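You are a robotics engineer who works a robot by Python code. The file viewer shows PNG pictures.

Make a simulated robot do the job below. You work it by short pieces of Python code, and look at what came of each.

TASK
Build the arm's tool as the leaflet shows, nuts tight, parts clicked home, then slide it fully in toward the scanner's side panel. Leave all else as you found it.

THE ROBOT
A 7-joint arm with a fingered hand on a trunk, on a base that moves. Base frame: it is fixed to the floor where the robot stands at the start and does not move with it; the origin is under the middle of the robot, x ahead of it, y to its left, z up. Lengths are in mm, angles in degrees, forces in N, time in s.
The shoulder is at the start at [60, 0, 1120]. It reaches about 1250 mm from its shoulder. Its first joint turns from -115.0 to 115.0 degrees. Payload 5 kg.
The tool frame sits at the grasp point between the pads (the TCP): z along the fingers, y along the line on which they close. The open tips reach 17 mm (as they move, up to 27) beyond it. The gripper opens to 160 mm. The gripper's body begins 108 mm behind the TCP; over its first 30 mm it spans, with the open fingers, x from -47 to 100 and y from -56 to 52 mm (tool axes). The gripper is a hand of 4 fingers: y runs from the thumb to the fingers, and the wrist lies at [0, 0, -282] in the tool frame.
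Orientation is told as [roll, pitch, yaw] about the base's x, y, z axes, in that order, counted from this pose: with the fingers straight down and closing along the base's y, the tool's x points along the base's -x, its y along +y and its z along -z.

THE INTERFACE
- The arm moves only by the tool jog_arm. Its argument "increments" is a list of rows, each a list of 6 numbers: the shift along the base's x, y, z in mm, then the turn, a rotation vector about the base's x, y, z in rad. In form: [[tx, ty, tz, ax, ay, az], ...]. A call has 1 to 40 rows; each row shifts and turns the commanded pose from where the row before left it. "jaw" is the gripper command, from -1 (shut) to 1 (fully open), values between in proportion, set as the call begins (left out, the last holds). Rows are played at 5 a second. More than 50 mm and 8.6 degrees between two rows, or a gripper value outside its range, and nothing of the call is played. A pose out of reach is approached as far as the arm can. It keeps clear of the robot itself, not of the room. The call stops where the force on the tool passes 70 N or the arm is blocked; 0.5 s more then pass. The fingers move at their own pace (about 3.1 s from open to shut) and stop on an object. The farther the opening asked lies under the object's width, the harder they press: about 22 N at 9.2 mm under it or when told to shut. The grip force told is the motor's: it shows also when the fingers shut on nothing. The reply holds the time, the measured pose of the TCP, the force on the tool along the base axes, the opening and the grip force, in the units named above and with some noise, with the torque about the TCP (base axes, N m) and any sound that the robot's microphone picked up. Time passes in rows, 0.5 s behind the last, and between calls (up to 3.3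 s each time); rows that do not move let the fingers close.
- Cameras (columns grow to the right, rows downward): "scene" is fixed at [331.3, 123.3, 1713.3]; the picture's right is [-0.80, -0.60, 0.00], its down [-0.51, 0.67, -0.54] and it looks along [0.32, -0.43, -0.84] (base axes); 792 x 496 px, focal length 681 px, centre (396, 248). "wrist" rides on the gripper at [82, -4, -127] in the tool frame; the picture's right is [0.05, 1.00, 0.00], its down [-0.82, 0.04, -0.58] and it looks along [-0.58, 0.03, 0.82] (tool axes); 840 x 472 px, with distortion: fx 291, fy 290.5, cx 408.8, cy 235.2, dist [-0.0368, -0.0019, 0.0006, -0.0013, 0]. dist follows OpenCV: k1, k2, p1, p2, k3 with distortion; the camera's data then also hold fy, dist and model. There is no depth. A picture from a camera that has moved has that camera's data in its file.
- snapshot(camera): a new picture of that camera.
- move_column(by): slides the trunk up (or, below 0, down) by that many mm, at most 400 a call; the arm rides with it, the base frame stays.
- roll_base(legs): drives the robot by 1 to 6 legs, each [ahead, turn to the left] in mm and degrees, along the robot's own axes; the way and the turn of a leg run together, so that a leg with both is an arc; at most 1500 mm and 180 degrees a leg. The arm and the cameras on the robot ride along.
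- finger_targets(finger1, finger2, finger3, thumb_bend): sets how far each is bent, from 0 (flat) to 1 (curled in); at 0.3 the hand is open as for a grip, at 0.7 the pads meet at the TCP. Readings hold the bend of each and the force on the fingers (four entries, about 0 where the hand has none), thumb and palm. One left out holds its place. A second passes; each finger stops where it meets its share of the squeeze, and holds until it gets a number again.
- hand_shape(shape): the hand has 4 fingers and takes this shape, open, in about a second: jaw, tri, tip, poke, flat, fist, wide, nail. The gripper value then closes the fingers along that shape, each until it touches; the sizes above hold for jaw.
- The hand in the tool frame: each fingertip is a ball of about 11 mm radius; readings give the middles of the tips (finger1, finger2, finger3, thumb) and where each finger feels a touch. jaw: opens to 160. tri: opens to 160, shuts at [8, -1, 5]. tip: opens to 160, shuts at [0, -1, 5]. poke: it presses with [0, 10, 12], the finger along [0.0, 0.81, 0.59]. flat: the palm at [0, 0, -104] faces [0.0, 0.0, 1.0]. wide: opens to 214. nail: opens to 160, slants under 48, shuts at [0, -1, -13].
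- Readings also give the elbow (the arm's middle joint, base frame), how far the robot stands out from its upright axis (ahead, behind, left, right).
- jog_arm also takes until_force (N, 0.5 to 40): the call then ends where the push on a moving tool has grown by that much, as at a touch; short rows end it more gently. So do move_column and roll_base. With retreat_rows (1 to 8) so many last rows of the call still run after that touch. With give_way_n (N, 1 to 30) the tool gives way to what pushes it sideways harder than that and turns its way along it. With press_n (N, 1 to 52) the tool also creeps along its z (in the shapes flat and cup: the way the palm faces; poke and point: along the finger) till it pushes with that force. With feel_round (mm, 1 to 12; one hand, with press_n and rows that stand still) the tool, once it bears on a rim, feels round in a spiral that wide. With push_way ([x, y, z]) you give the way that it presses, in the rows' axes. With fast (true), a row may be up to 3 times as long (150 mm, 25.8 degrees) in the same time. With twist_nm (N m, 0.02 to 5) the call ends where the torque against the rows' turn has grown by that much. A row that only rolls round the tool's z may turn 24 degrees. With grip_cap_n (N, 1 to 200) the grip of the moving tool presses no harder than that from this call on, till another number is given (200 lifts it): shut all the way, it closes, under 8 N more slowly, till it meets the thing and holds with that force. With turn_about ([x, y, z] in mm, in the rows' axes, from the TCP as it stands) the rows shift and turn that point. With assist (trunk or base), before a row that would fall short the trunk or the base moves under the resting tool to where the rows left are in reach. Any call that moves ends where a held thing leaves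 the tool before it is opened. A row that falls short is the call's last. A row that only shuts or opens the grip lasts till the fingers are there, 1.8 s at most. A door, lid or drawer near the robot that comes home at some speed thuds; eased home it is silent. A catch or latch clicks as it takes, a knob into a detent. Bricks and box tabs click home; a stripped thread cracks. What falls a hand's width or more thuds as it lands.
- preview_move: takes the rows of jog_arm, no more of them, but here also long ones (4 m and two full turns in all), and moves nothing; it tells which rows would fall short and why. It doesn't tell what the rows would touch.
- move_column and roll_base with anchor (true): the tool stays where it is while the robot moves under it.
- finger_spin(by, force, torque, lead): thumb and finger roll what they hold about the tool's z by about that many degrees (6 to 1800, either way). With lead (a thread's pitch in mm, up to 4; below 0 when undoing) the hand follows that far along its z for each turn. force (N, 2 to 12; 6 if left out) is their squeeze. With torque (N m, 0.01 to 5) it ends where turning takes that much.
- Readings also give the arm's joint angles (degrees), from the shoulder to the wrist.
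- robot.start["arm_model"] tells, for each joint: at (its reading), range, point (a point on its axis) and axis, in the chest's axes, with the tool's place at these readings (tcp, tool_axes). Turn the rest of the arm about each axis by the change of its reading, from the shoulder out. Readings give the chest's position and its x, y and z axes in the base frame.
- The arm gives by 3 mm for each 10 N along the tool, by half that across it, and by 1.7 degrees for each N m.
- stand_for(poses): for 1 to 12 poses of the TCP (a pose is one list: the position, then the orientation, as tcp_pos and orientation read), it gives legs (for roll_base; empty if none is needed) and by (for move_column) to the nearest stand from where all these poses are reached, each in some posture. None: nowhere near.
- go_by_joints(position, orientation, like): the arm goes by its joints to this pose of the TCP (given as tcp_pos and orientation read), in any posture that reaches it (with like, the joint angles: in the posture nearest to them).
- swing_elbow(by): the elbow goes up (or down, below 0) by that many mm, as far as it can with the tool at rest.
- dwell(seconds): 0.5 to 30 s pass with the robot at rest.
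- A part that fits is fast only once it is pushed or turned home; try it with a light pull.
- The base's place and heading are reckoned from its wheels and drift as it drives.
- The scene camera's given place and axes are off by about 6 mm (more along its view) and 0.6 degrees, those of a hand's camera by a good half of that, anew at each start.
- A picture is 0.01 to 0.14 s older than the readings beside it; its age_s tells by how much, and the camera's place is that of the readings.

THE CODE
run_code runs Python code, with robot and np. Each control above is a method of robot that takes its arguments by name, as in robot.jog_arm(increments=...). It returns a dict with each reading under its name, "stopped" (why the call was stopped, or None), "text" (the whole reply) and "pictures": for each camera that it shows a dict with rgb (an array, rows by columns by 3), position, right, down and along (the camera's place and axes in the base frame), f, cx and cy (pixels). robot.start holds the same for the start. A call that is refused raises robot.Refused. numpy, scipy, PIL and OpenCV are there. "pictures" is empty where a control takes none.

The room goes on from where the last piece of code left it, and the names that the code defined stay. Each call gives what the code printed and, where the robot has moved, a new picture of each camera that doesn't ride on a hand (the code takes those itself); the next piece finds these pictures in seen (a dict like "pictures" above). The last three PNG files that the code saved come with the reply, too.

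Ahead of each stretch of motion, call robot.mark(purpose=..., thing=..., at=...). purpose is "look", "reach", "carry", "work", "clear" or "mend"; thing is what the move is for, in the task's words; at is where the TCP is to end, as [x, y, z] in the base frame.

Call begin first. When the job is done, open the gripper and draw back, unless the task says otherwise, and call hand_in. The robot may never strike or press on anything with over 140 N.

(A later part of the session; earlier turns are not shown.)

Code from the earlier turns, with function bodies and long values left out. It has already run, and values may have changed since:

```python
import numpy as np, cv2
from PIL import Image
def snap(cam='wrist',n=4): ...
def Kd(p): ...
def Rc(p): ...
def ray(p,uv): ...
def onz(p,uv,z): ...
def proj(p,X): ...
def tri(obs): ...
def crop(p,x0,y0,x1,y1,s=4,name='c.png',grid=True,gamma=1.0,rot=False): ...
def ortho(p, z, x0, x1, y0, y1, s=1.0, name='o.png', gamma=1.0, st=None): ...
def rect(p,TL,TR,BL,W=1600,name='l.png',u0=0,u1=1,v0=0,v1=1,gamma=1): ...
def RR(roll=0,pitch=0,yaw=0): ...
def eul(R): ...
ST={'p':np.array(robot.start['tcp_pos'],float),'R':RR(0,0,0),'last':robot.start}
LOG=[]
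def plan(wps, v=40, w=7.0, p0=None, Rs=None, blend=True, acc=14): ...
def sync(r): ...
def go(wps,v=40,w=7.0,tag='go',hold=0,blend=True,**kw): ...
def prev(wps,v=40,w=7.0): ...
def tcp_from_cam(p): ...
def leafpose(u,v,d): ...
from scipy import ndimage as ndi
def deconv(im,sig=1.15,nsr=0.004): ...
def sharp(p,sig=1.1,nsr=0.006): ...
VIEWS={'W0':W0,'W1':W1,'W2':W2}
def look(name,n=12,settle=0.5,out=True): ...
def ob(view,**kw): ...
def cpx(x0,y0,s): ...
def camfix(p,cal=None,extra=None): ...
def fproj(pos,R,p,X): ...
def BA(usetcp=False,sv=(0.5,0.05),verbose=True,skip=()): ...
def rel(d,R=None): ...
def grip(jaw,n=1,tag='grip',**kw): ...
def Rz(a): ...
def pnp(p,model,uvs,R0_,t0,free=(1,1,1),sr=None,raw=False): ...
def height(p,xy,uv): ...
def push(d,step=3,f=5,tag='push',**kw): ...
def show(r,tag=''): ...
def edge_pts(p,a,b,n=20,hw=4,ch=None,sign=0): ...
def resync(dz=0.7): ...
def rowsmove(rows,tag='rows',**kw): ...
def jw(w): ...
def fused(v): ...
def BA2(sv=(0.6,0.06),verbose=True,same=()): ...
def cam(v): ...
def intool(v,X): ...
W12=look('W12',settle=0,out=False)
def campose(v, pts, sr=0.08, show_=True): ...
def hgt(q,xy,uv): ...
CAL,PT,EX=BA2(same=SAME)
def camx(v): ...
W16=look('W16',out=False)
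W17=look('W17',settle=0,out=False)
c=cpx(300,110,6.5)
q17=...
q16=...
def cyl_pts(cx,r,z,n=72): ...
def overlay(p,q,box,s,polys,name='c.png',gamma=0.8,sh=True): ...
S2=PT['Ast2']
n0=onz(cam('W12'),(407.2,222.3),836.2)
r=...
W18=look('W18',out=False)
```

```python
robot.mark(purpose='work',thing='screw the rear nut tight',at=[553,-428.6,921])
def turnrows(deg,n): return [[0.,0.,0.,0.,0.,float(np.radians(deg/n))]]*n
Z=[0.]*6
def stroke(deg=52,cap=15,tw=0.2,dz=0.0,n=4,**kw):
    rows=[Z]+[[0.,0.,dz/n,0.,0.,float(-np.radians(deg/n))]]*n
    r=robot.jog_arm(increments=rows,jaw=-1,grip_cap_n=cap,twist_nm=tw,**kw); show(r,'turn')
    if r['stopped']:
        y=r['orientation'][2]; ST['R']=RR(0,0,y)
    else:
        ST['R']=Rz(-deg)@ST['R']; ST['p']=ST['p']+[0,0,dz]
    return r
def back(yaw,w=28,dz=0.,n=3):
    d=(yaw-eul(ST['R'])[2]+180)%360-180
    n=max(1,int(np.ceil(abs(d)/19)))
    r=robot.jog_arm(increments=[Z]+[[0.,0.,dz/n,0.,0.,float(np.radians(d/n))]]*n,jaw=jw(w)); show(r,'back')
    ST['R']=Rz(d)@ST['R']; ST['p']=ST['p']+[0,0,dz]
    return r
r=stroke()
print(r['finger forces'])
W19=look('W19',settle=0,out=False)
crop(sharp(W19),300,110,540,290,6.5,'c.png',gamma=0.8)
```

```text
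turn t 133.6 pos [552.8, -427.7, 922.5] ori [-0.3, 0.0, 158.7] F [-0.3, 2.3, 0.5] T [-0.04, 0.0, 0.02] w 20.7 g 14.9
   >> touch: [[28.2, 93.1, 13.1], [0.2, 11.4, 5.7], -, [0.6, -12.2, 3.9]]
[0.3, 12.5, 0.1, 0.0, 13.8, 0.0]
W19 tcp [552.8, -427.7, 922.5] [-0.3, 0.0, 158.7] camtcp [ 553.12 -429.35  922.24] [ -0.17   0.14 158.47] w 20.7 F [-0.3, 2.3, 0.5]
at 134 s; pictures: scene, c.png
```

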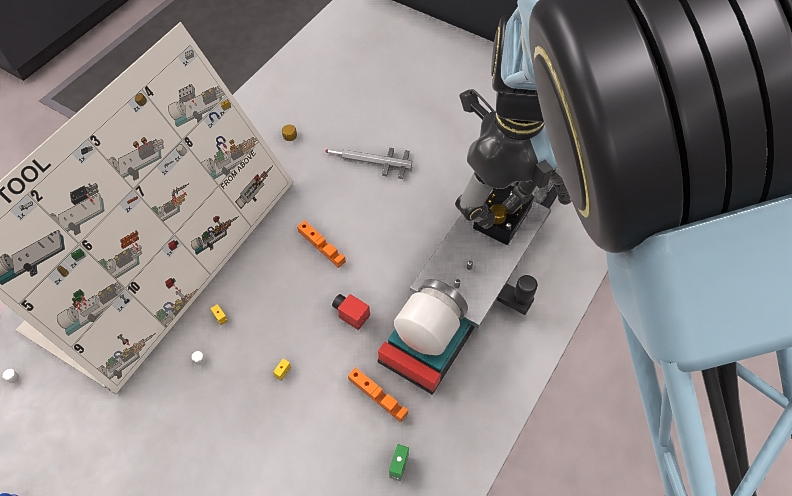

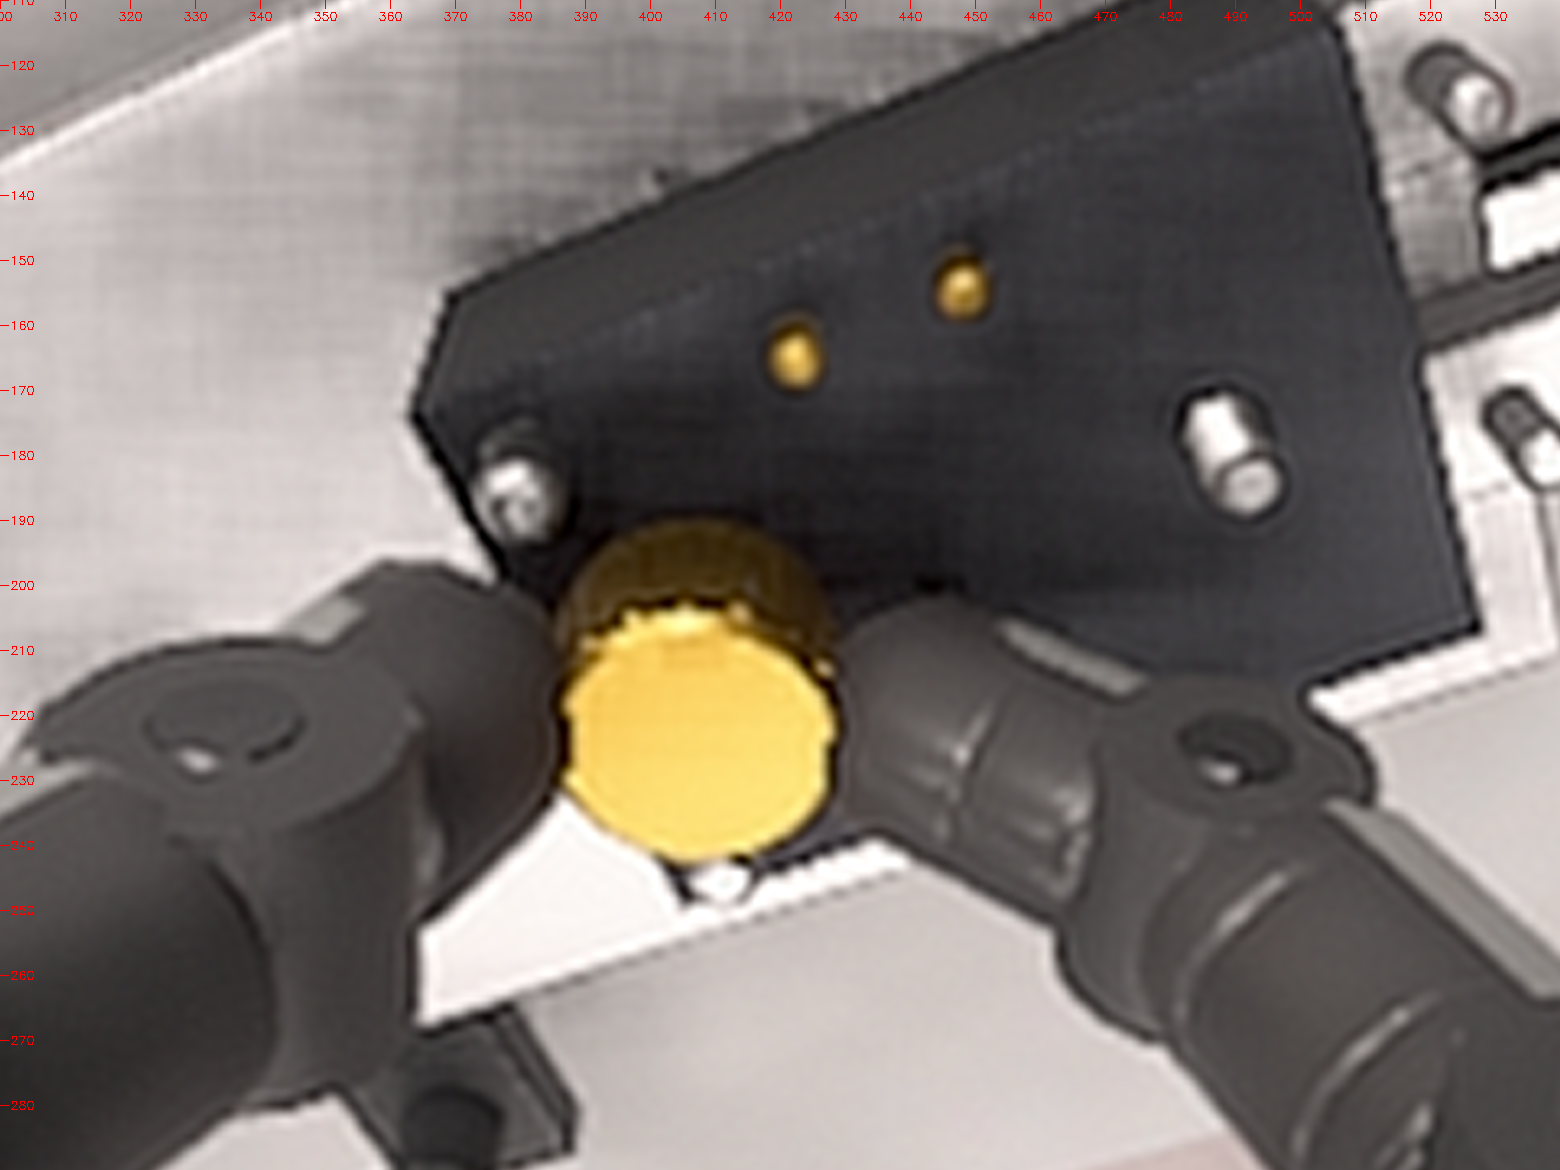

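```python
for t,r_ in LOG[-16:]:
    print(t,r_['clock'],r_['gripper_width'],r_['bend'],r_['fingertips'][0],r_['fingertips'][2])
for v in['W12','W13','W14','W16','W18']: print(v,VIEWS[v]['read']['bend'])
```

```text
press 31.7 53.1 [0.58, 0.58, 0.58, 0.56] [29.6, 36.6, 6.0] [-29.7, 35.5, 5.4]
rows 33.8 78.1 [0.5, 0.5, 0.5, 0.5] [30.1, 49.6, 5.8] [-29.8, 50.0, 6.1]
shape 34.7 157.9 [0.1, 0.31, 0.07, 0.32] [30.5, 112.3, -5.4] [-30.7, 118.3, -8.7]
go 38.1 44.4 [0.01, 0.59, 0.02, 0.59] [29.6, 124.8, -15.5] [-30.4, 124.0, -13.7]
go 39.6 35.0 [0.02, 0.61, 0.01, 0.61] [30.7, 123.8, -15.8] [-30.1, 126.0, -15.3]
push 41.3 35.3 [0.02, 0.61, 0.01, 0.61] [30.7, 123.8, -15.8] [-30.1, 126.0, -15.3]
grip 42.8 20.2 [0.12, 0.66, 0.12, 0.65] [29.9, 113.0, -5.3] [-30.1, 112.6, -5.1]
go 46.5 19.7 [0.25, 0.66, 0.26, 0.65] [30.3, 97.1, 3.9] [-28.8, 96.2, 3.8]
go 47.8 19.7 [0.25, 0.66, 0.26, 0.65] [30.3, 97.1, 3.9] [-28.8, 96.2, 3.8]
push 49.8 19.4 [0.25, 0.66, 0.26, 0.65] [30.3, 97.1, 3.9] [-28.8, 96.2, 3.8]
spin 76.9 27.7 [0.27, 0.64, 0.27, 0.63] [30.9, 95.1, 4.1] [-29.8, 95.7, 3.6]
go 79.9 30.8 [0.02, 0.62, 0.02, 0.62] [29.8, 124.2, -14.9] [-30.2, 123.8, -15.5]
go 80.9 30.8 [0.02, 0.62, 0.02, 0.62] [29.8, 124.2, -14.9] [-30.2, 123.8, -15.5]
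spin 127.8 31.1 [0.03, 0.63, 0.02, 0.62] [29.8, 123.2, -12.7] [-30.2, 123.8, -15.5]
go 130.9 31.1 [0.02, 0.63, 0.02, 0.62] [30.1, 125.1, -15.8] [-30.2, 123.8, -15.5]
turn 133.6 20.7 [0.26, 0.66, 0.25, 0.65] [30.6, 96.1, 4.4] [-30.2, 96.6, 4.0]
W12 [0.12, 0.66, 0.12, 0.65]
W13 [0.25, 0.66, 0.26, 0.65]
W14 [0.25, 0.66, 0.26, 0.65]
W16 [0.02, 0.62, 0.02, 0.62]
W18 [0.02, 0.63, 0.02, 0.62]
at 134 s; pictures: none, as the robot has not moved
```

```python
def stroke(deg=52,cap=15,tw=0.2,dz=0.0,n=4,w=14,**kw):
    rows=[Z]+[[0.,0.,dz/n,0.,0.,float(-np.radians(deg/n))]]*n
    r=robot.jog_arm(increments=rows,jaw=jw(w),grip_cap_n=cap,twist_nm=tw,**kw); show(r,'turn'); print('   bend',r['bend'],r['finger forces'])
    if r['stopped']:
        y=r['orientation'][2]; ST['R']=RR(0,0,y)
    else:
        ST['R']=Rz(-deg)@ST['R']; ST['p']=ST['p']+[0,0,dz]
    return r
def nutpix(n=6):
    p=snap('wrist',n); d=deconv(p['rgb'][150:280,360:460]); 
    y=(d[...,0]-d[...,2])[:,43:52].mean(1)
    g=np.gradient(ndi.zoom(y,10,order=3)); s=np.linspace(0,len(y)-1,len(g))+150
    m=(s>228)&(s<250); far=s[m][np.argmin(g[m])]
    return p,round(float(far),2)
back(-149.4)
p,f_=nutpix();print('far edge',f_,'ref',)
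d=deconv(W18['rgb'][150:280,360:460]);y=(d[...,0]-d[...,2])[:,43:52].mean(1);g=np.gradient(ndi.zoom(y,10,order=3)); s=np.linspace(0,len(y)-1,len(g))+150;m=(s>228)&(s<250);print(s[m][np.argmin(g[m])])
r=stroke()
```

```text
back t 135.7 pos [553.1, -430.9, 922.0] ori [0.1, -0.1, -149.2] F [0.9, 1.1, 0.5] T [0.0, 0.01, 0.0] w 28.4 g 0.1
far edge 241.26 ref
241.36258660508082
turn t 137.8 pos [551.4, -428.7, 921.9] ori [-0.2, 0.0, 158.5] F [-1.8, 2.4, 0.1] T [-0.02, 0.02, 0.0] w 21.0 g 15.3
   >> touch: [-, [-0.3, 11.0, 5.4], -, [-0.2, -13.4, 3.5]]
   bend [0.2, 0.66, 0.27, 0.65] [0.0, 11.4, 0.1, 0.0, 13.6, 0.0]
at 138 s; pictures: scene
```

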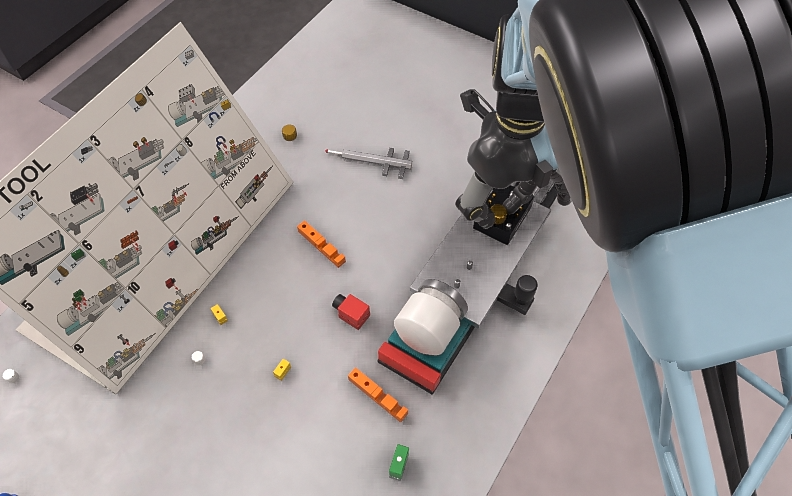

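```python
def blob(p,uv,r=5,ch=(1,0,-1),frac=0.5):
    im=p['rgb']@np.array(ch,np.float32); u,v=uv
    for it in range(3):
        x0,y0=int(round(u)),int(round(v)); w=im[y0-r:y0+r+1,x0-r:x0+r+1].copy()
        Y,X=np.mgrid[y0-r:y0+r+1,x0-r:x0+r+1]; m=(X-u)**2+(Y-v)**2<=r*r
        lo=np.percentile(w[m],15);hi=w[m].max(); w=np.clip(w-(lo+frac*(hi-lo)),0,None)*m
        u,v=(w*X).sum()/w.sum(),(w*Y).sum()/w.sum()
    return np.array([u,v])
def nutmeas(p):
    d=deconv(p['rgb'][150:280,360:460]);y=(d[...,0]-d[...,2])[:,43:49].mean(1);g=np.gradient(ndi.zoom(y,10,order=3)); s=np.linspace(0,len(y)-1,len(g))+150;m=(s>228)&(s<246)
    far=s[m][np.argmin(g[m])]; a=blob(p,(435,256.5),5); b=blob(p,(455,192.5),6)
    return round(float(far),2),a,b,'rel',round(float(far-0.7*a[1]-0.3*b[1]),2)
print(nutmeas(W18),nutmeas(p))
def fstroke(deg=52,tw=0.2,dz=0.0,n=4,close=0.8,**kw):
    r=robot.finger_targets(finger1=0,finger2=close,finger3=0,thumb_bend=close); print('  close',r['bend'],r['finger forces'],r['gripper_width'],r['force'])
    r=robot.jog_arm(increments=[[0.,0.,dz/n,0.,0.,float(-np.radians(deg/n))]]*n,twist_nm=tw,**kw); show(r,'turn'); print('   bend',r['bend'],r['finger forces'])
    if r['stopped']:
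        y=r['orientation'][2]; ST['R']=RR(0,0,y)
    else:
        ST['R']=Rz(-deg)@ST['R']; ST['p']=ST['p']+[0,0,dz]
    return r
back(-149.4)
p=snap('wrist',6);print(nutmeas(p))
r=fstroke()
```

```text
(241.36, array([434.85, 256.95]), array([454.67, 192.81]), 'rel', 3.66) (241.36, array([433.59, 256.88]), array([453.18, 192.46]), 'rel', 3.81)
back t 139.7 pos [552.0, -429.7, 922.5] ori [0.1, -0.2, -149.2] F [-0.4, 1.6, -0.8] T [-0.01, -0.02, 0.0] w 27.2 g 0.0
(240.57, array([434.28, 256.62]), array([454.51, 191.65]), 'rel', 3.44)
  close [0.08, 0.65, 0.0, 0.65] [0.1, 6.7, 0.0, 0.1, 13.0, 0.0] 126.4 [-5.0, 5.9, -0.4]
turn t 141.9 pos [553.6, -427.5, 921.2] ori [0.1, 0.1, 158.7] F [-1.5, 5.3, 0.1] T [-0.03, 0.05, 0.01] w 127.9 g 9.5
   >> touch: [-, [0.0, 13.7, 5.7], -, [1.1, -9.8, 2.8]]
   bend [0.07, 0.65, 0.0, 0.65] [0.1, 7.3, 0.0, 0.0, 12.2, 0.1]
at 142 s; pictures: scene
```

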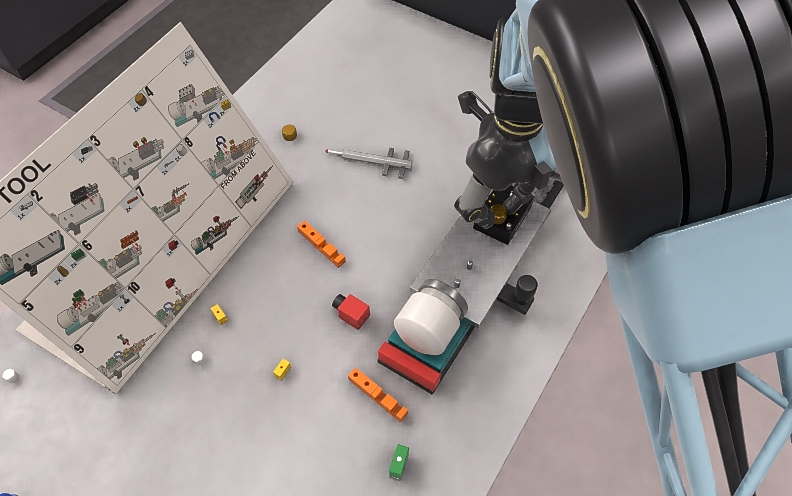

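```python
def quiet(f,*a,**k):
    import io,contextlib
    b=io.StringIO()
    with contextlib.redirect_stdout(b): r=f(*a,**k)
    return r
for i in range(4):
    r=quiet(back,-146.4)
    p=snap('wrist',6); m=nutmeas(p)
    r=quiet(stroke,58,w=13,n=3)
    print(i,m,r['tcp_pos'],r['orientation'],r['force'],r['torque'],r['stopped'],r['finger forces'])
    if r['stopped']: break
crop(sharp(p),300,110,540,290,6.5,'c.png',gamma=0.8)
```

```text
0 (240.47, array([432.4 , 257.95]), array([455.99, 194.28]), 'rel', 1.62) [550.3, -428.4, 922.2] [-0.1, -0.2, 155.0] [-1.9, 2.1, -0.1] [0.0, 0.05, 0.01] None [0.1, 12.4, 0.0, 0.0, 13.2, 0.1]
1 (240.17, array([430.63, 257.79]), array([454.27, 194.58]), 'rel', 1.35) [552.9, -429.4, 922.9] [0.0, -0.2, 155.4] [-3.4, 1.2, -0.5] [-0.04, 0.01, -0.01] None [0.0, 12.1, 0.1, 0.0, 12.4, 0.1]
2 (240.07, array([430.57, 257.49]), array([454.19, 194.46]), 'rel', 1.49) [552.0, -428.9, 922.1] [-0.3, -0.1, 155.4] [-3.5, 2.2, 0.2] [-0.03, 0.02, 0.02] None [0.1, 12.5, 0.0, 0.0, 13.8, 0.2]
3 (240.17, array([431.51, 257.87]), array([455.48, 194.66]), 'rel', 1.27) [553.4, -429.9, 921.9] [-0.1, 0.0, 155.3] [-2.4, 2.4, 0.0] [0.0, 0.04, -0.02] None [0.0, 12.6, 0.0, 0.0, 14.5, 0.0]
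at 157 s; pictures: scene, c.png
```

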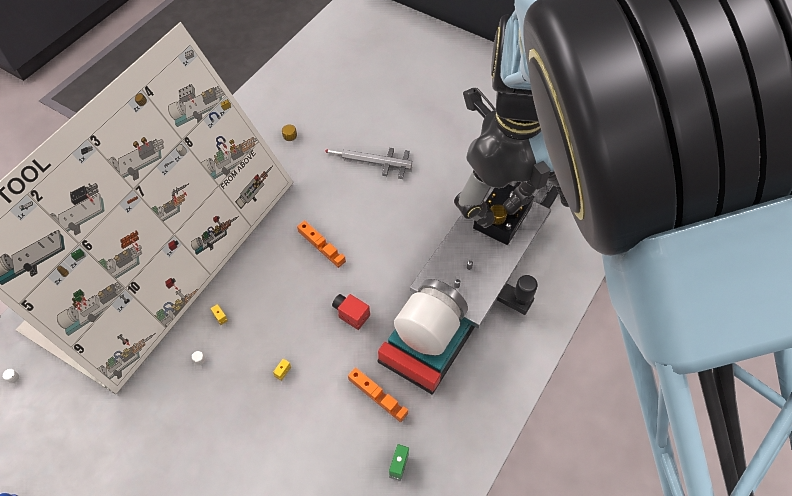

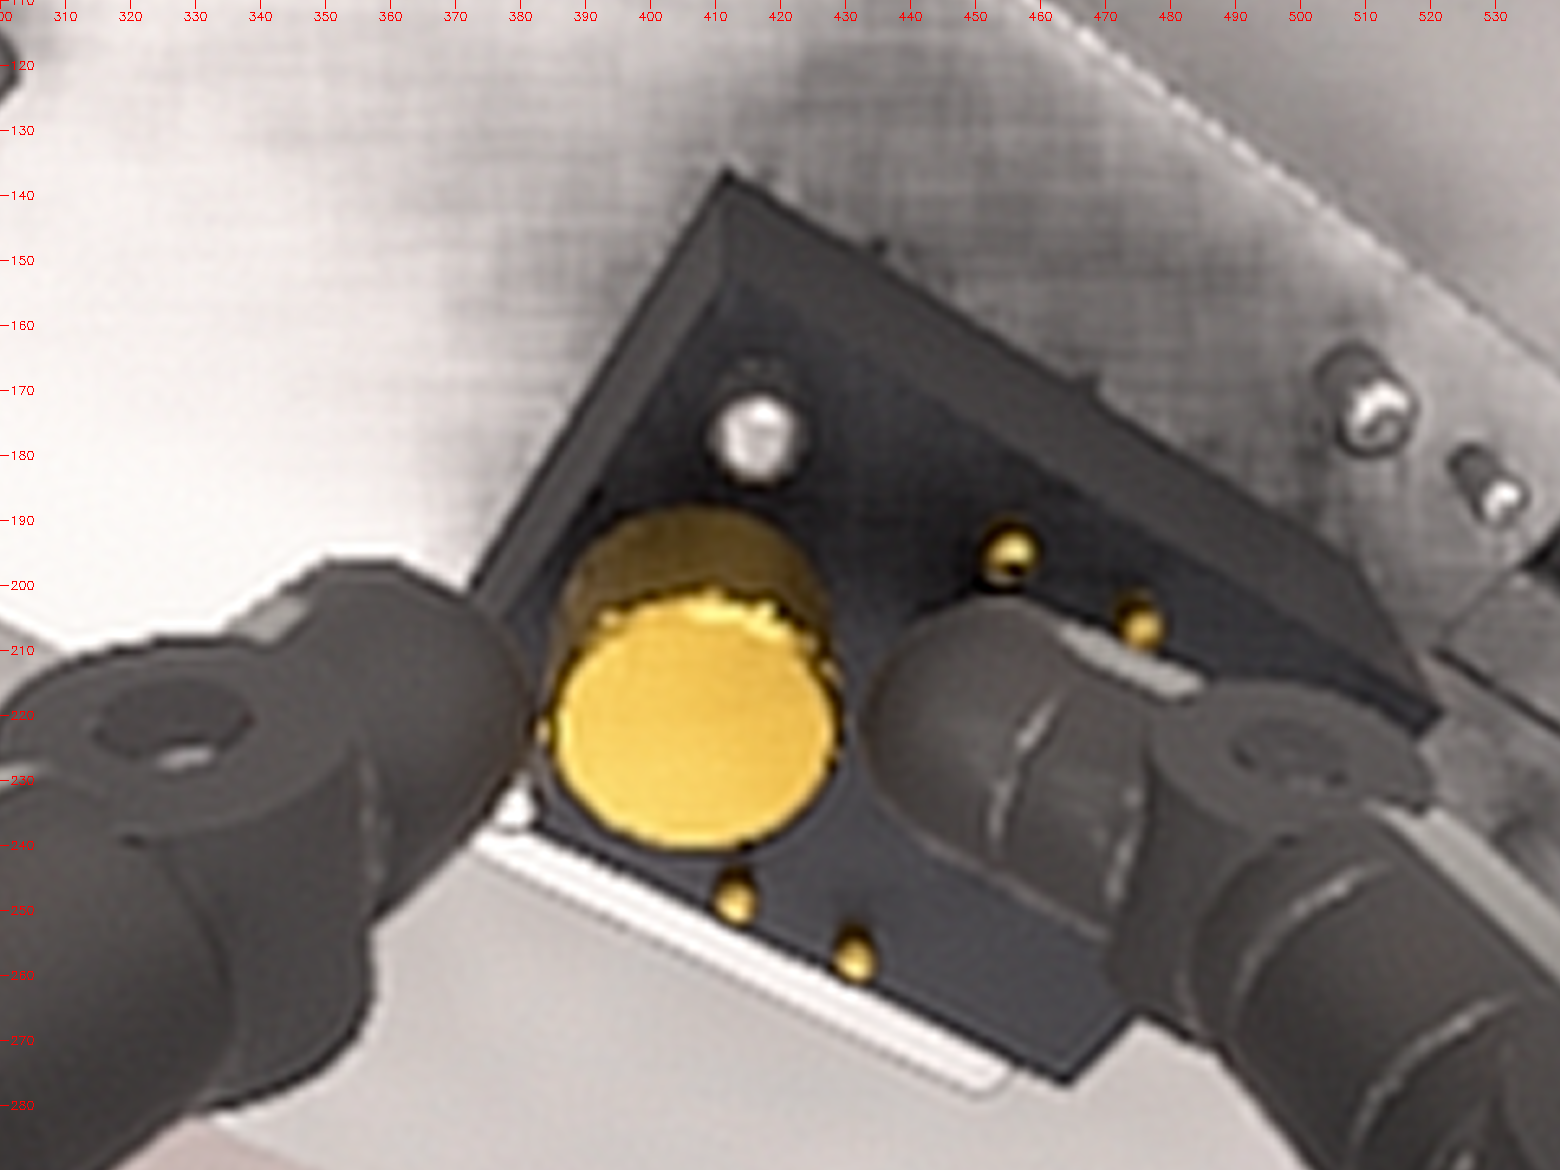

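```python
def back(yaw,w=28,d3=(0,0,0)):
    d=(yaw-eul(ST['R'])[2]+180)%360-180
    n=max(1,int(np.ceil(abs(d)/20)));d3=np.array(d3,float)
    r=robot.jog_arm(increments=[Z]+[list(map(float,d3/n))+[0.,0.,float(np.radians(d/n))]]*n,jaw=jw(w)); show(r,'back')
    ST['R']=Rz(d)@ST['R']; ST['p']=ST['p']+d3
    return r
for i in range(7):
    r=quiet(back,-146.4,28,(-0.45,0.35,0) if i==0 else (0,0,0))
    p=snap('wrist',6); m=nutmeas(p)
    r=quiet(stroke,58,w=13,n=3,dz=-0.12)
    print(i,m,r['tcp_pos'],r['orientation'],r['force'],r['torque'],r['stopped'],r['finger forces'])
    if r['stopped']: break
crop(sharp(p),300,110,540,290,6.5,'c.png',gamma=0.8)
```

```text
0 (241.26, array([433.26, 259.  ]), array([457.58, 195.69]), 'rel', 1.26) [550.8, -428.5, 921.4] [-0.1, 0.0, 155.8] [1.1, 1.4, -2.0] [-0.01, 0.02, 0.03] None [0.0, 11.0, 0.0, 0.1, 13.3, 0.1]
1 (238.68, array([431.86, 256.83]), array([455.63, 193.54]), 'rel', 0.84) [551.3, -428.3, 923.0] [0.1, 0.2, 155.2] [-0.2, 2.2, -0.3] [0.0, 0.01, 0.05] None [0.0, 12.2, 0.0, 0.1, 13.9, 0.0]
2 (240.07, array([433.46, 258.28]), array([457.25, 194.77]), 'rel', 0.84) [551.8, -427.8, 923.3] [-0.1, 0.3, 155.5] [1.8, 0.7, 0.5] [-0.03, 0.02, 0.04] None [0.0, 13.0, 0.1, 0.0, 14.4, 0.1]
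3 (240.17, array([431.65, 258.82]), array([456.03, 195.59]), 'rel', 0.32) [552.4, -428.0, 922.8] [-0.4, 0.1, 155.3] [-0.5, 2.8, 0.6] [-0.04, 0.02, 0.03] None [0.0, 11.6, 0.0, 0.0, 14.2, 0.1]
4 (240.17, array([431.64, 258.81]), array([456.65, 195.84]), 'rel', 0.25) [552.5, -428.4, 922.1] [0.1, -0.2, 155.5] [-0.1, 2.1, 0.3] [0.0, 0.01, 0.03] None [0.1, 13.0, 0.0, 0.0, 14.5, 0.0]
5 (240.17, array([430.78, 258.52]), array([455.23, 195.71]), 'rel', 0.49) [552.5, -429.3, 923.1] [-0.2, 0.1, 155.4] [-0.9, 1.6, 0.3] [-0.02, 0.01, 0.02] None [0.1, 12.5, 0.0, 0.1, 14.0, 0.1]
6 (238.28, array([432.01, 257.18]), array([456.01, 194.42]), 'rel', -0.07) [552.3, -427.7, 922.6] [0.0, 0.0, 155.3] [-1.5, 4.0, 1.2] [0.03, 0.02, 0.04] None [0.0, 11.7, 0.0, 0.0, 14.4, 0.1]
at 187 s; pictures: scene, c.png
```

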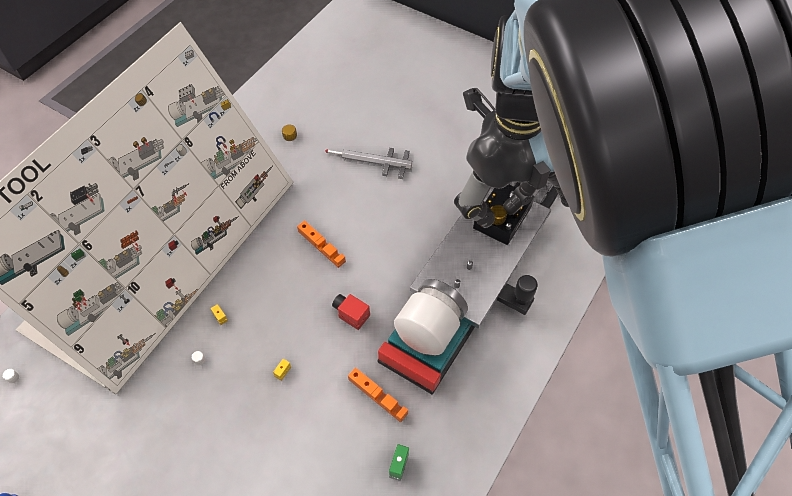

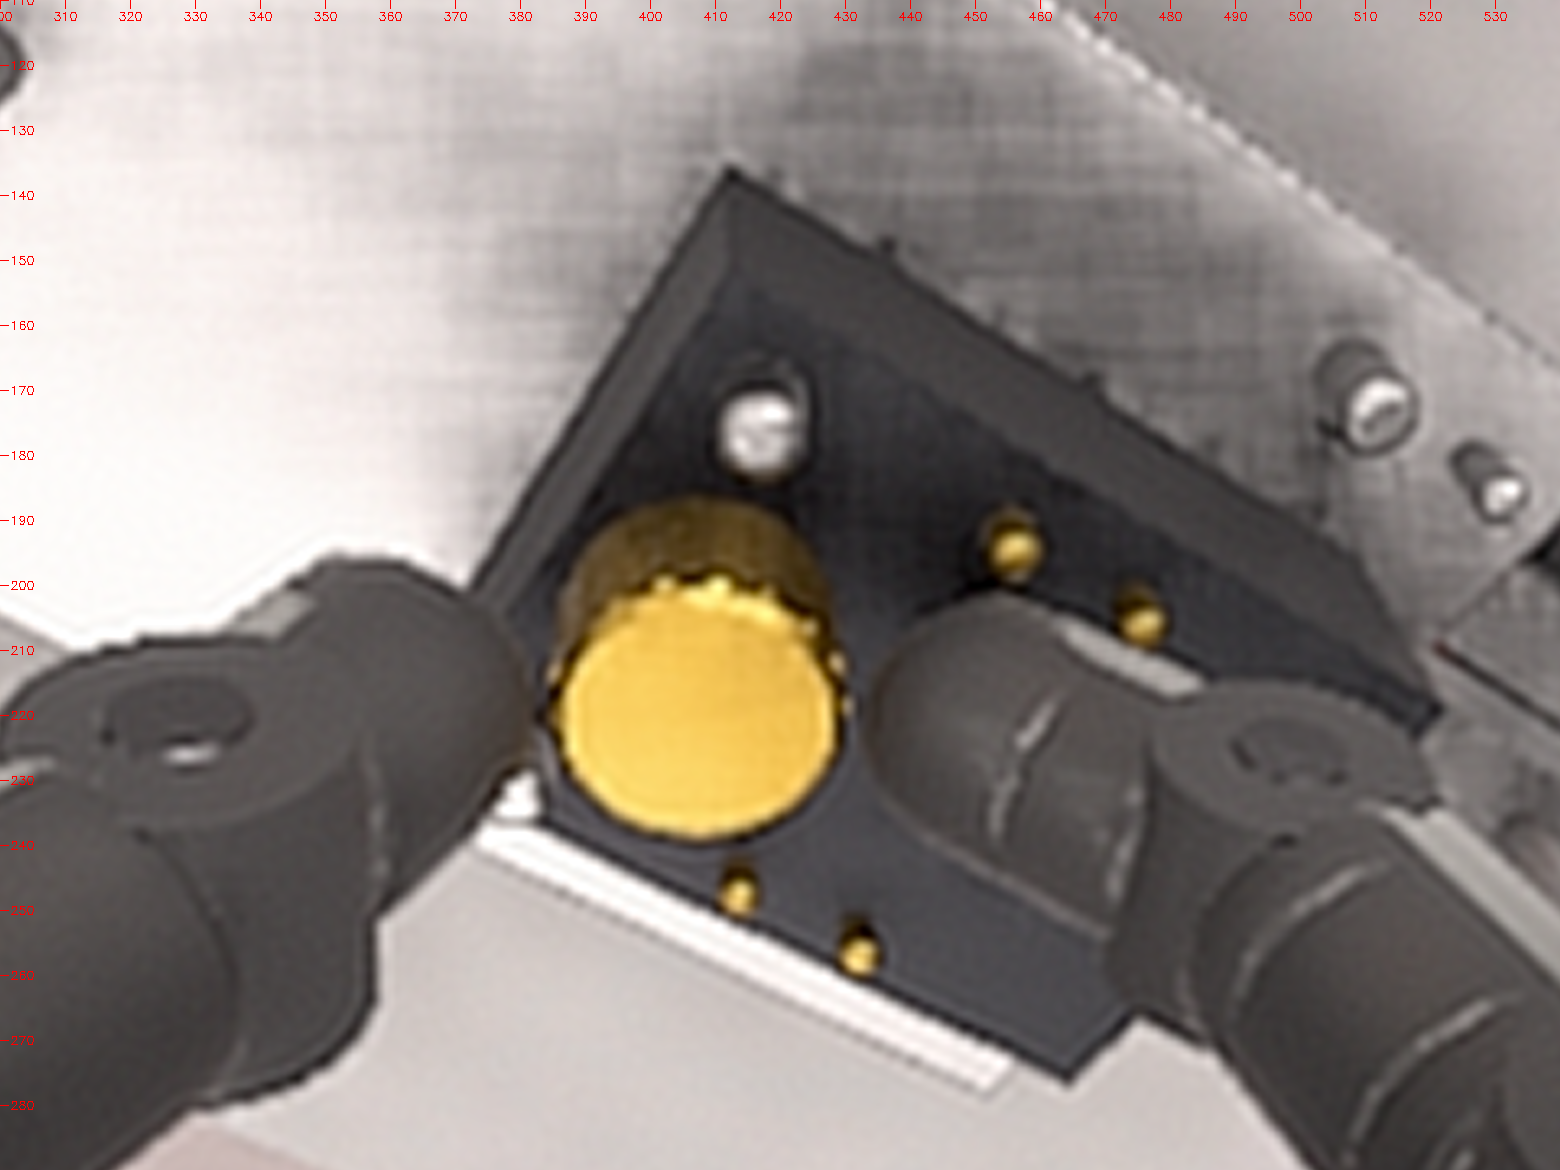

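```python
for i in range(9):
    r=quiet(back,-146.4,28,(0,0.2,-1.0) if i==0 else (0,0,0))
    p=snap('wrist',6); m=nutmeas(p)
    r=quiet(stroke,58,w=12,cap=18,n=4,tw=0.15)
    print(i,m[0],m[-1],r['tcp_pos'],r['orientation'],r['force'],r['torque'],r['stopped'],r['finger forces'],r.get('touch'))
    if r['stopped']: break
print(r['text'])
```

```text
0 240.37 -0.13 [551.7, -428.5, 922.6] [-0.1, -0.2, 155.5] [-2.3, 2.7, -0.2] [0.01, 0.02, 0.02] None [0.3, 15.1, 0.0, 0.0, 17.4, 0.1] [None, [0.8, 11.5, 6.4], None, [1.2, -12.1, 4.5]]
1 240.77 -0.04 [551.7, -428.6, 918.9] [0.0, 0.1, 155.8] [-0.1, 1.8, 0.0] [-0.05, 0.01, 0.02] None [0.0, 15.4, 0.0, 0.0, 16.4, 0.0] [None, [-0.7, 12.2, 5.4], None, [1.4, -11.7, 4.4]]
2 240.07 -0.64 [552.5, -428.4, 921.9] [0.2, -0.1, 155.8] [-0.4, 1.0, -0.3] [-0.1, 0.02, 0.01] None [0.7, 15.5, 0.1, 0.1, 16.3, 0.0] [[31.6, 91.6, 12.9], [-0.3, 11.8, 5.5], None, [-0.3, -12.1, 4.4]]
3 238.68 -0.07 [551.1, -427.9, 921.6] [0.0, 0.1, 155.6] [0.2, 1.3, -0.9] [-0.04, 0.0, 0.18] None [0.2, 15.5, 0.0, 0.0, 17.6, 0.0] [None, [-0.6, 12.0, 6.3], None, [1.6, -11.8, 4.9]]
4 239.97 0.03 [549.4, -427.4, 920.7] [0.2, -0.1, 156.5] [-2.1, 1.6, 0.2] [-0.01, 0.02, 0.17] stopped in row 5: the torque grew by the amount asked; the commanded pose is now the measured one [0.0, 15.7, 0.1, 0.0, 17.7, 0.0] [None, [0.9, 11.4, 4.8], None, [1.6, -11.4, 4.6]]
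clock: 208.7
tcp_pos: [549.4, -427.4, 920.7]
orientation: [0.2, -0.1, 156.5]
force: [-2.1, 1.6, 0.2]
torque: [-0.01, 0.02, 0.17]
gripper_width: 20.1
grip_force: 17.9
shape: tip
bend: [0.23, 0.66, 0.18, 0.65]
finger forces: [0.0, 15.7, 0.1, 0.0, 17.7, 0.0]
fingertips: [[30.2, 98.7, 3.4], [0.5, 18.6, 5.6], [-30.5, 105.6, -0.9], [0.5, -21.6, 4.4]]
touch: [-, [0.9, 11.4, 4.8], -, [1.6, -11.4, 4.6]]
joint angles: [19.4, 36.1, -28.5, 104.7, 23.2, 45.0, 53.4]
elbow: [359.3, -127.5, 1500.7]
joints allow a turn about the tool's z of: [150.0, -290.0]
trunk travel left (down, up): [-475.0, 515.0]
robot x, y, heading: [-1.3, 0.7, -0.2]
stands out: [654.0, 310.0, 350.0, 546.0]
chest position: [0.1, 0.0, 1120.9]
chest axes: [[1.0, -0.0017, 0.0], [0.0017, 1.0, 0.0], [0.0, 0.0, 1.0]]
stopped in row 5: the torque grew by the amount asked; the commanded pose is now the measured one
at 209 s; pictures: scene
```

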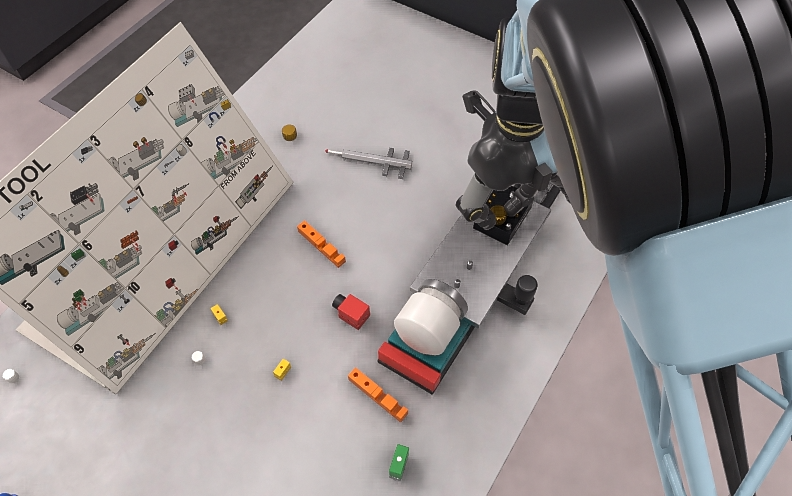

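```python
r=back(-146.4,28)
p=snap('wrist',8); print(nutmeas(p))
Pa=p
r=robot.jog_arm(increments=[Z]+turnrows(-20,4),jaw=jw(9),grip_cap_n=200,twist_nm=0.38);show(r,'t1');print(r['finger forces'])
ST['R']=RR(0,0,r['orientation'][2]) if r['stopped'] else Rz(-20)@ST['R']
Pb=snap('wrist',8)
if not r['stopped']:
    r=robot.jog_arm(increments=turnrows(-20,4),twist_nm=max(0.03,0.38-r['torque'][2]));show(r,'t2');print(r['finger forces'])
    ST['R']=RR(0,0,r['orientation'][2]) if r['stopped'] else Rz(-20)@ST['R']
Pc=snap('wrist',8)
o=[crop(sharp(x),375,180,440,248,8,None,gamma=0.8) for x in(Pa,Pb,Pc)]
Image.fromarray(np.hstack(o)).save('c.png')
```

```text
back t 210.8 pos [550.6, -428.1, 921.5] ori [0.4, -0.3, -146.4] F [0.2, 0.0, 0.2] T [0.03, 0.02, 0.0] w 27.2 g 0.0
(237.29, array([435.65, 257.4 ]), array([460.56, 193.95]), 'rel', -1.08)
t1 t 212.8 pos [548.0, -429.5, 921.3] ori [0.1, -0.4, -166.3] F [-5.6, -3.8, -0.3] T [-0.04, -0.01, 0.15] w 18.3 g 22.3
   >> touch: [-, [2.2, 11.4, 6.1], -, [2.7, -10.8, 4.1]]
[0.0, 18.2, 0.0, 0.0, 19.2, 0.0]
t2 t 214.0 pos [544.0, -427.1, 920.7] ori [-0.1, -0.6, 173.6] F [-15.2, 3.9, 0.0] T [0.0, 0.12, 0.21] w 16.9 g 19.2
   >> touch: [-, [2.6, 10.2, 4.9], -, [5.0, -10.4, 3.4]]
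[0.0, 14.6, 0.0, 0.0, 23.7, 0.1]
at 214 s; pictures: scene, c.png
```

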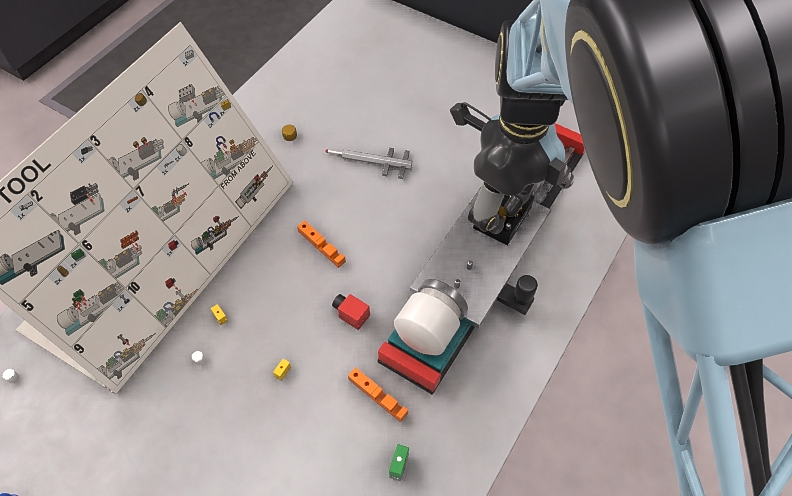

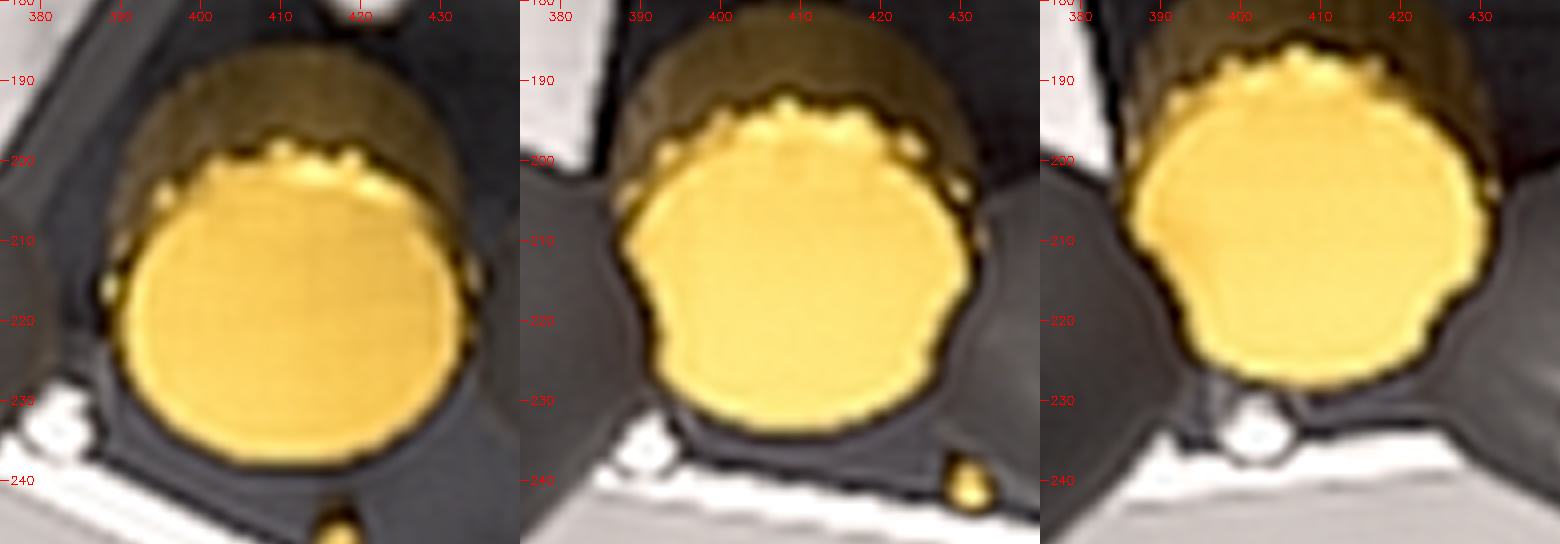

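```python
r=robot.jog_arm(increments=[Z],jaw=jw(30));show(r,'open')
W20=look('W20',out=False)
crop(sharp(W20),300,110,540,290,6.5,'c.png',gamma=0.8)
```

```text
open t 216.2 pos [543.7, -426.5, 918.7] ori [-0.1, -0.7, 173.9] F [0.9, -0.2, 0.2] T [0.0, 0.0, 0.03] w 31.9 g 0.0
   >> mean force: [0.58, 0.56, 0.44] | touch: [-, [-5.4, 21.2, 16.2], -, -]
W20 tcp [543.7, -426.6, 919.0] [-0.1, -0.7, 173.9] camtcp [ 541.79 -429.64  919.95] [  0.08  -0.62 173.88] w 30.1 F [2.5, 0.0, 1.7]
at 217 s; pictures: scene, c.png
```

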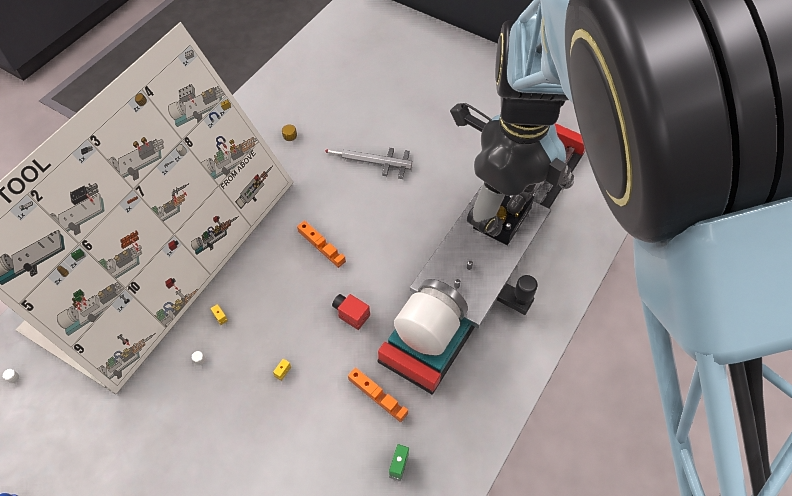

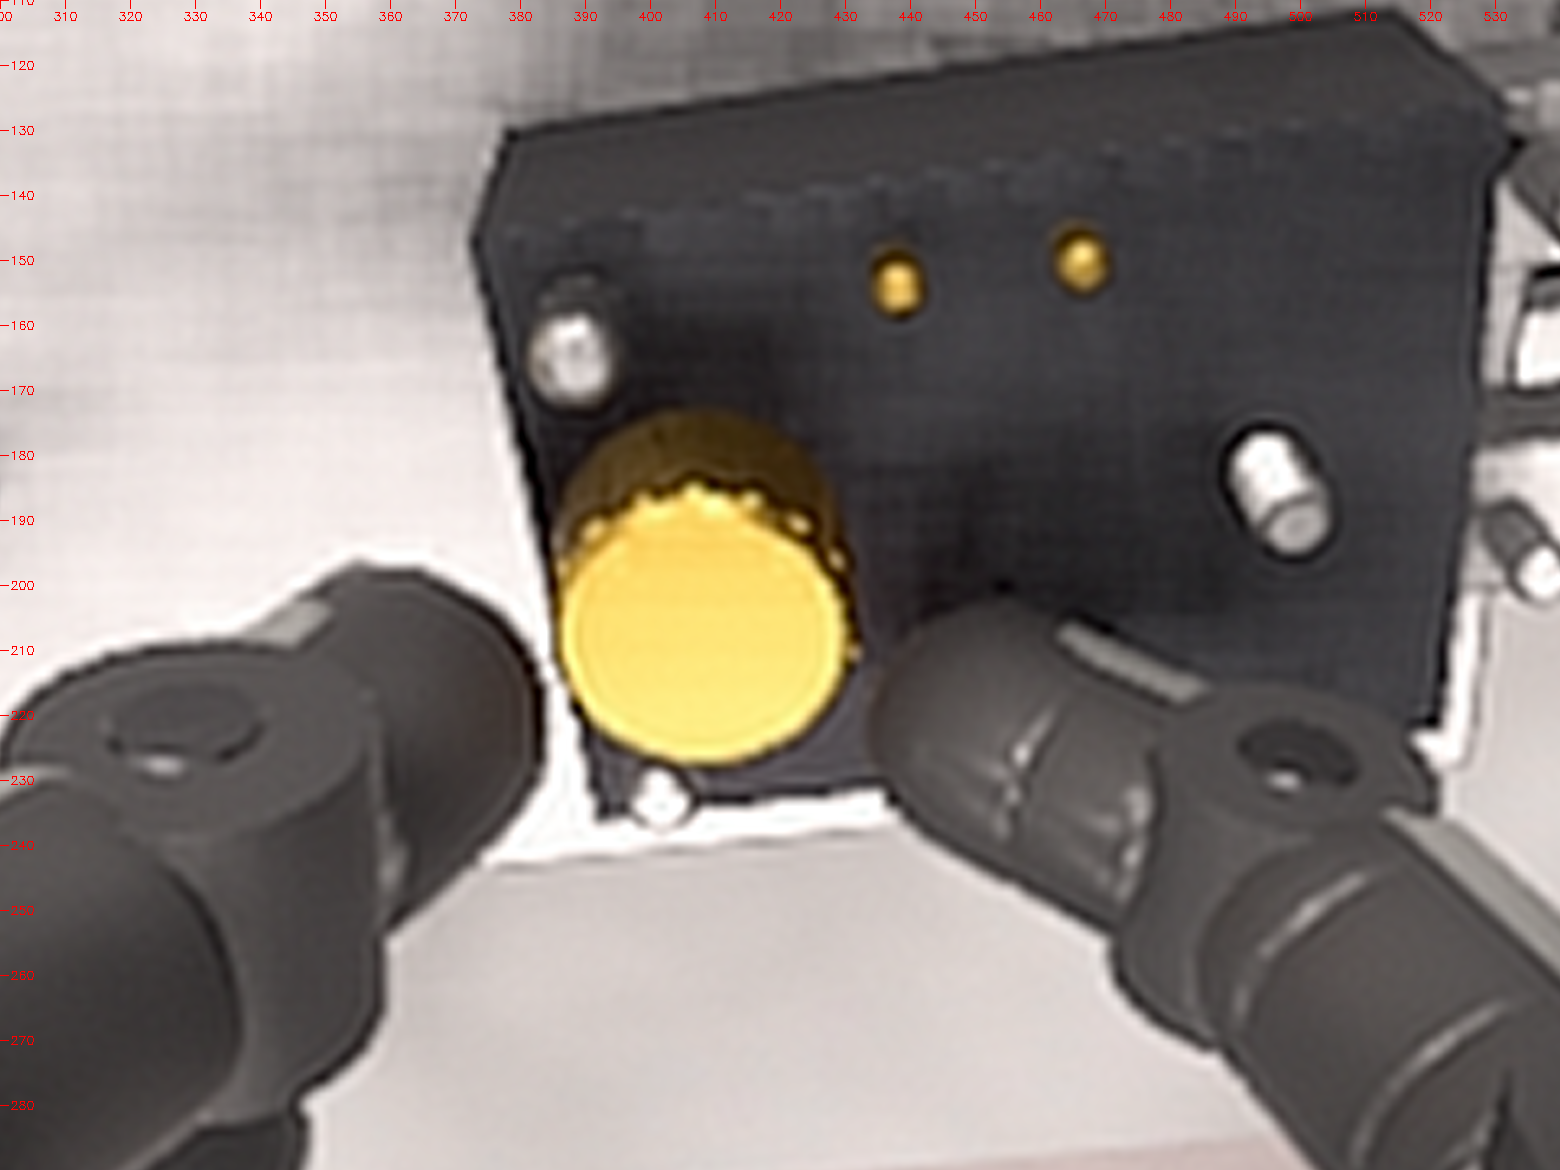

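```python
ST['p']=np.array([542.9,-427.8,919.5]);ST['R']=RR(0,-0.65,173.9)
r=go([((548,-428.3,922.5),RR(0,-0.2,182)),((552.6,-428.7,921.3),RR(0,0,196))],v=4,w=6)
W21=look('W21',out=False)
crop(sharp(W21),300,110,540,290,6.5,'c.png',gamma=0.8)
```

```text
go t 218.0 pos [559.6, -430.4, 922.8] ori [0.2, 0.5, -164.5] F [-0.1, -0.6, -0.4] T [-0.04, 0.06, 0.02] w 30.4 g 0.1
   err [ 7.  -1.7  1.5] q [26.7, 34.7, -18.5, 103.7, 15.7, 43.5, 20.8]
W21 tcp [559.4, -430.6, 922.8] [0.2, 0.5, -164.5] camtcp [ 559.17 -431.77  922.59] [   0.32    0.7  -164.55] w 30.5 F [-0.2, 0.7, -0.5]
at 219 s; pictures: scene, c.png
```

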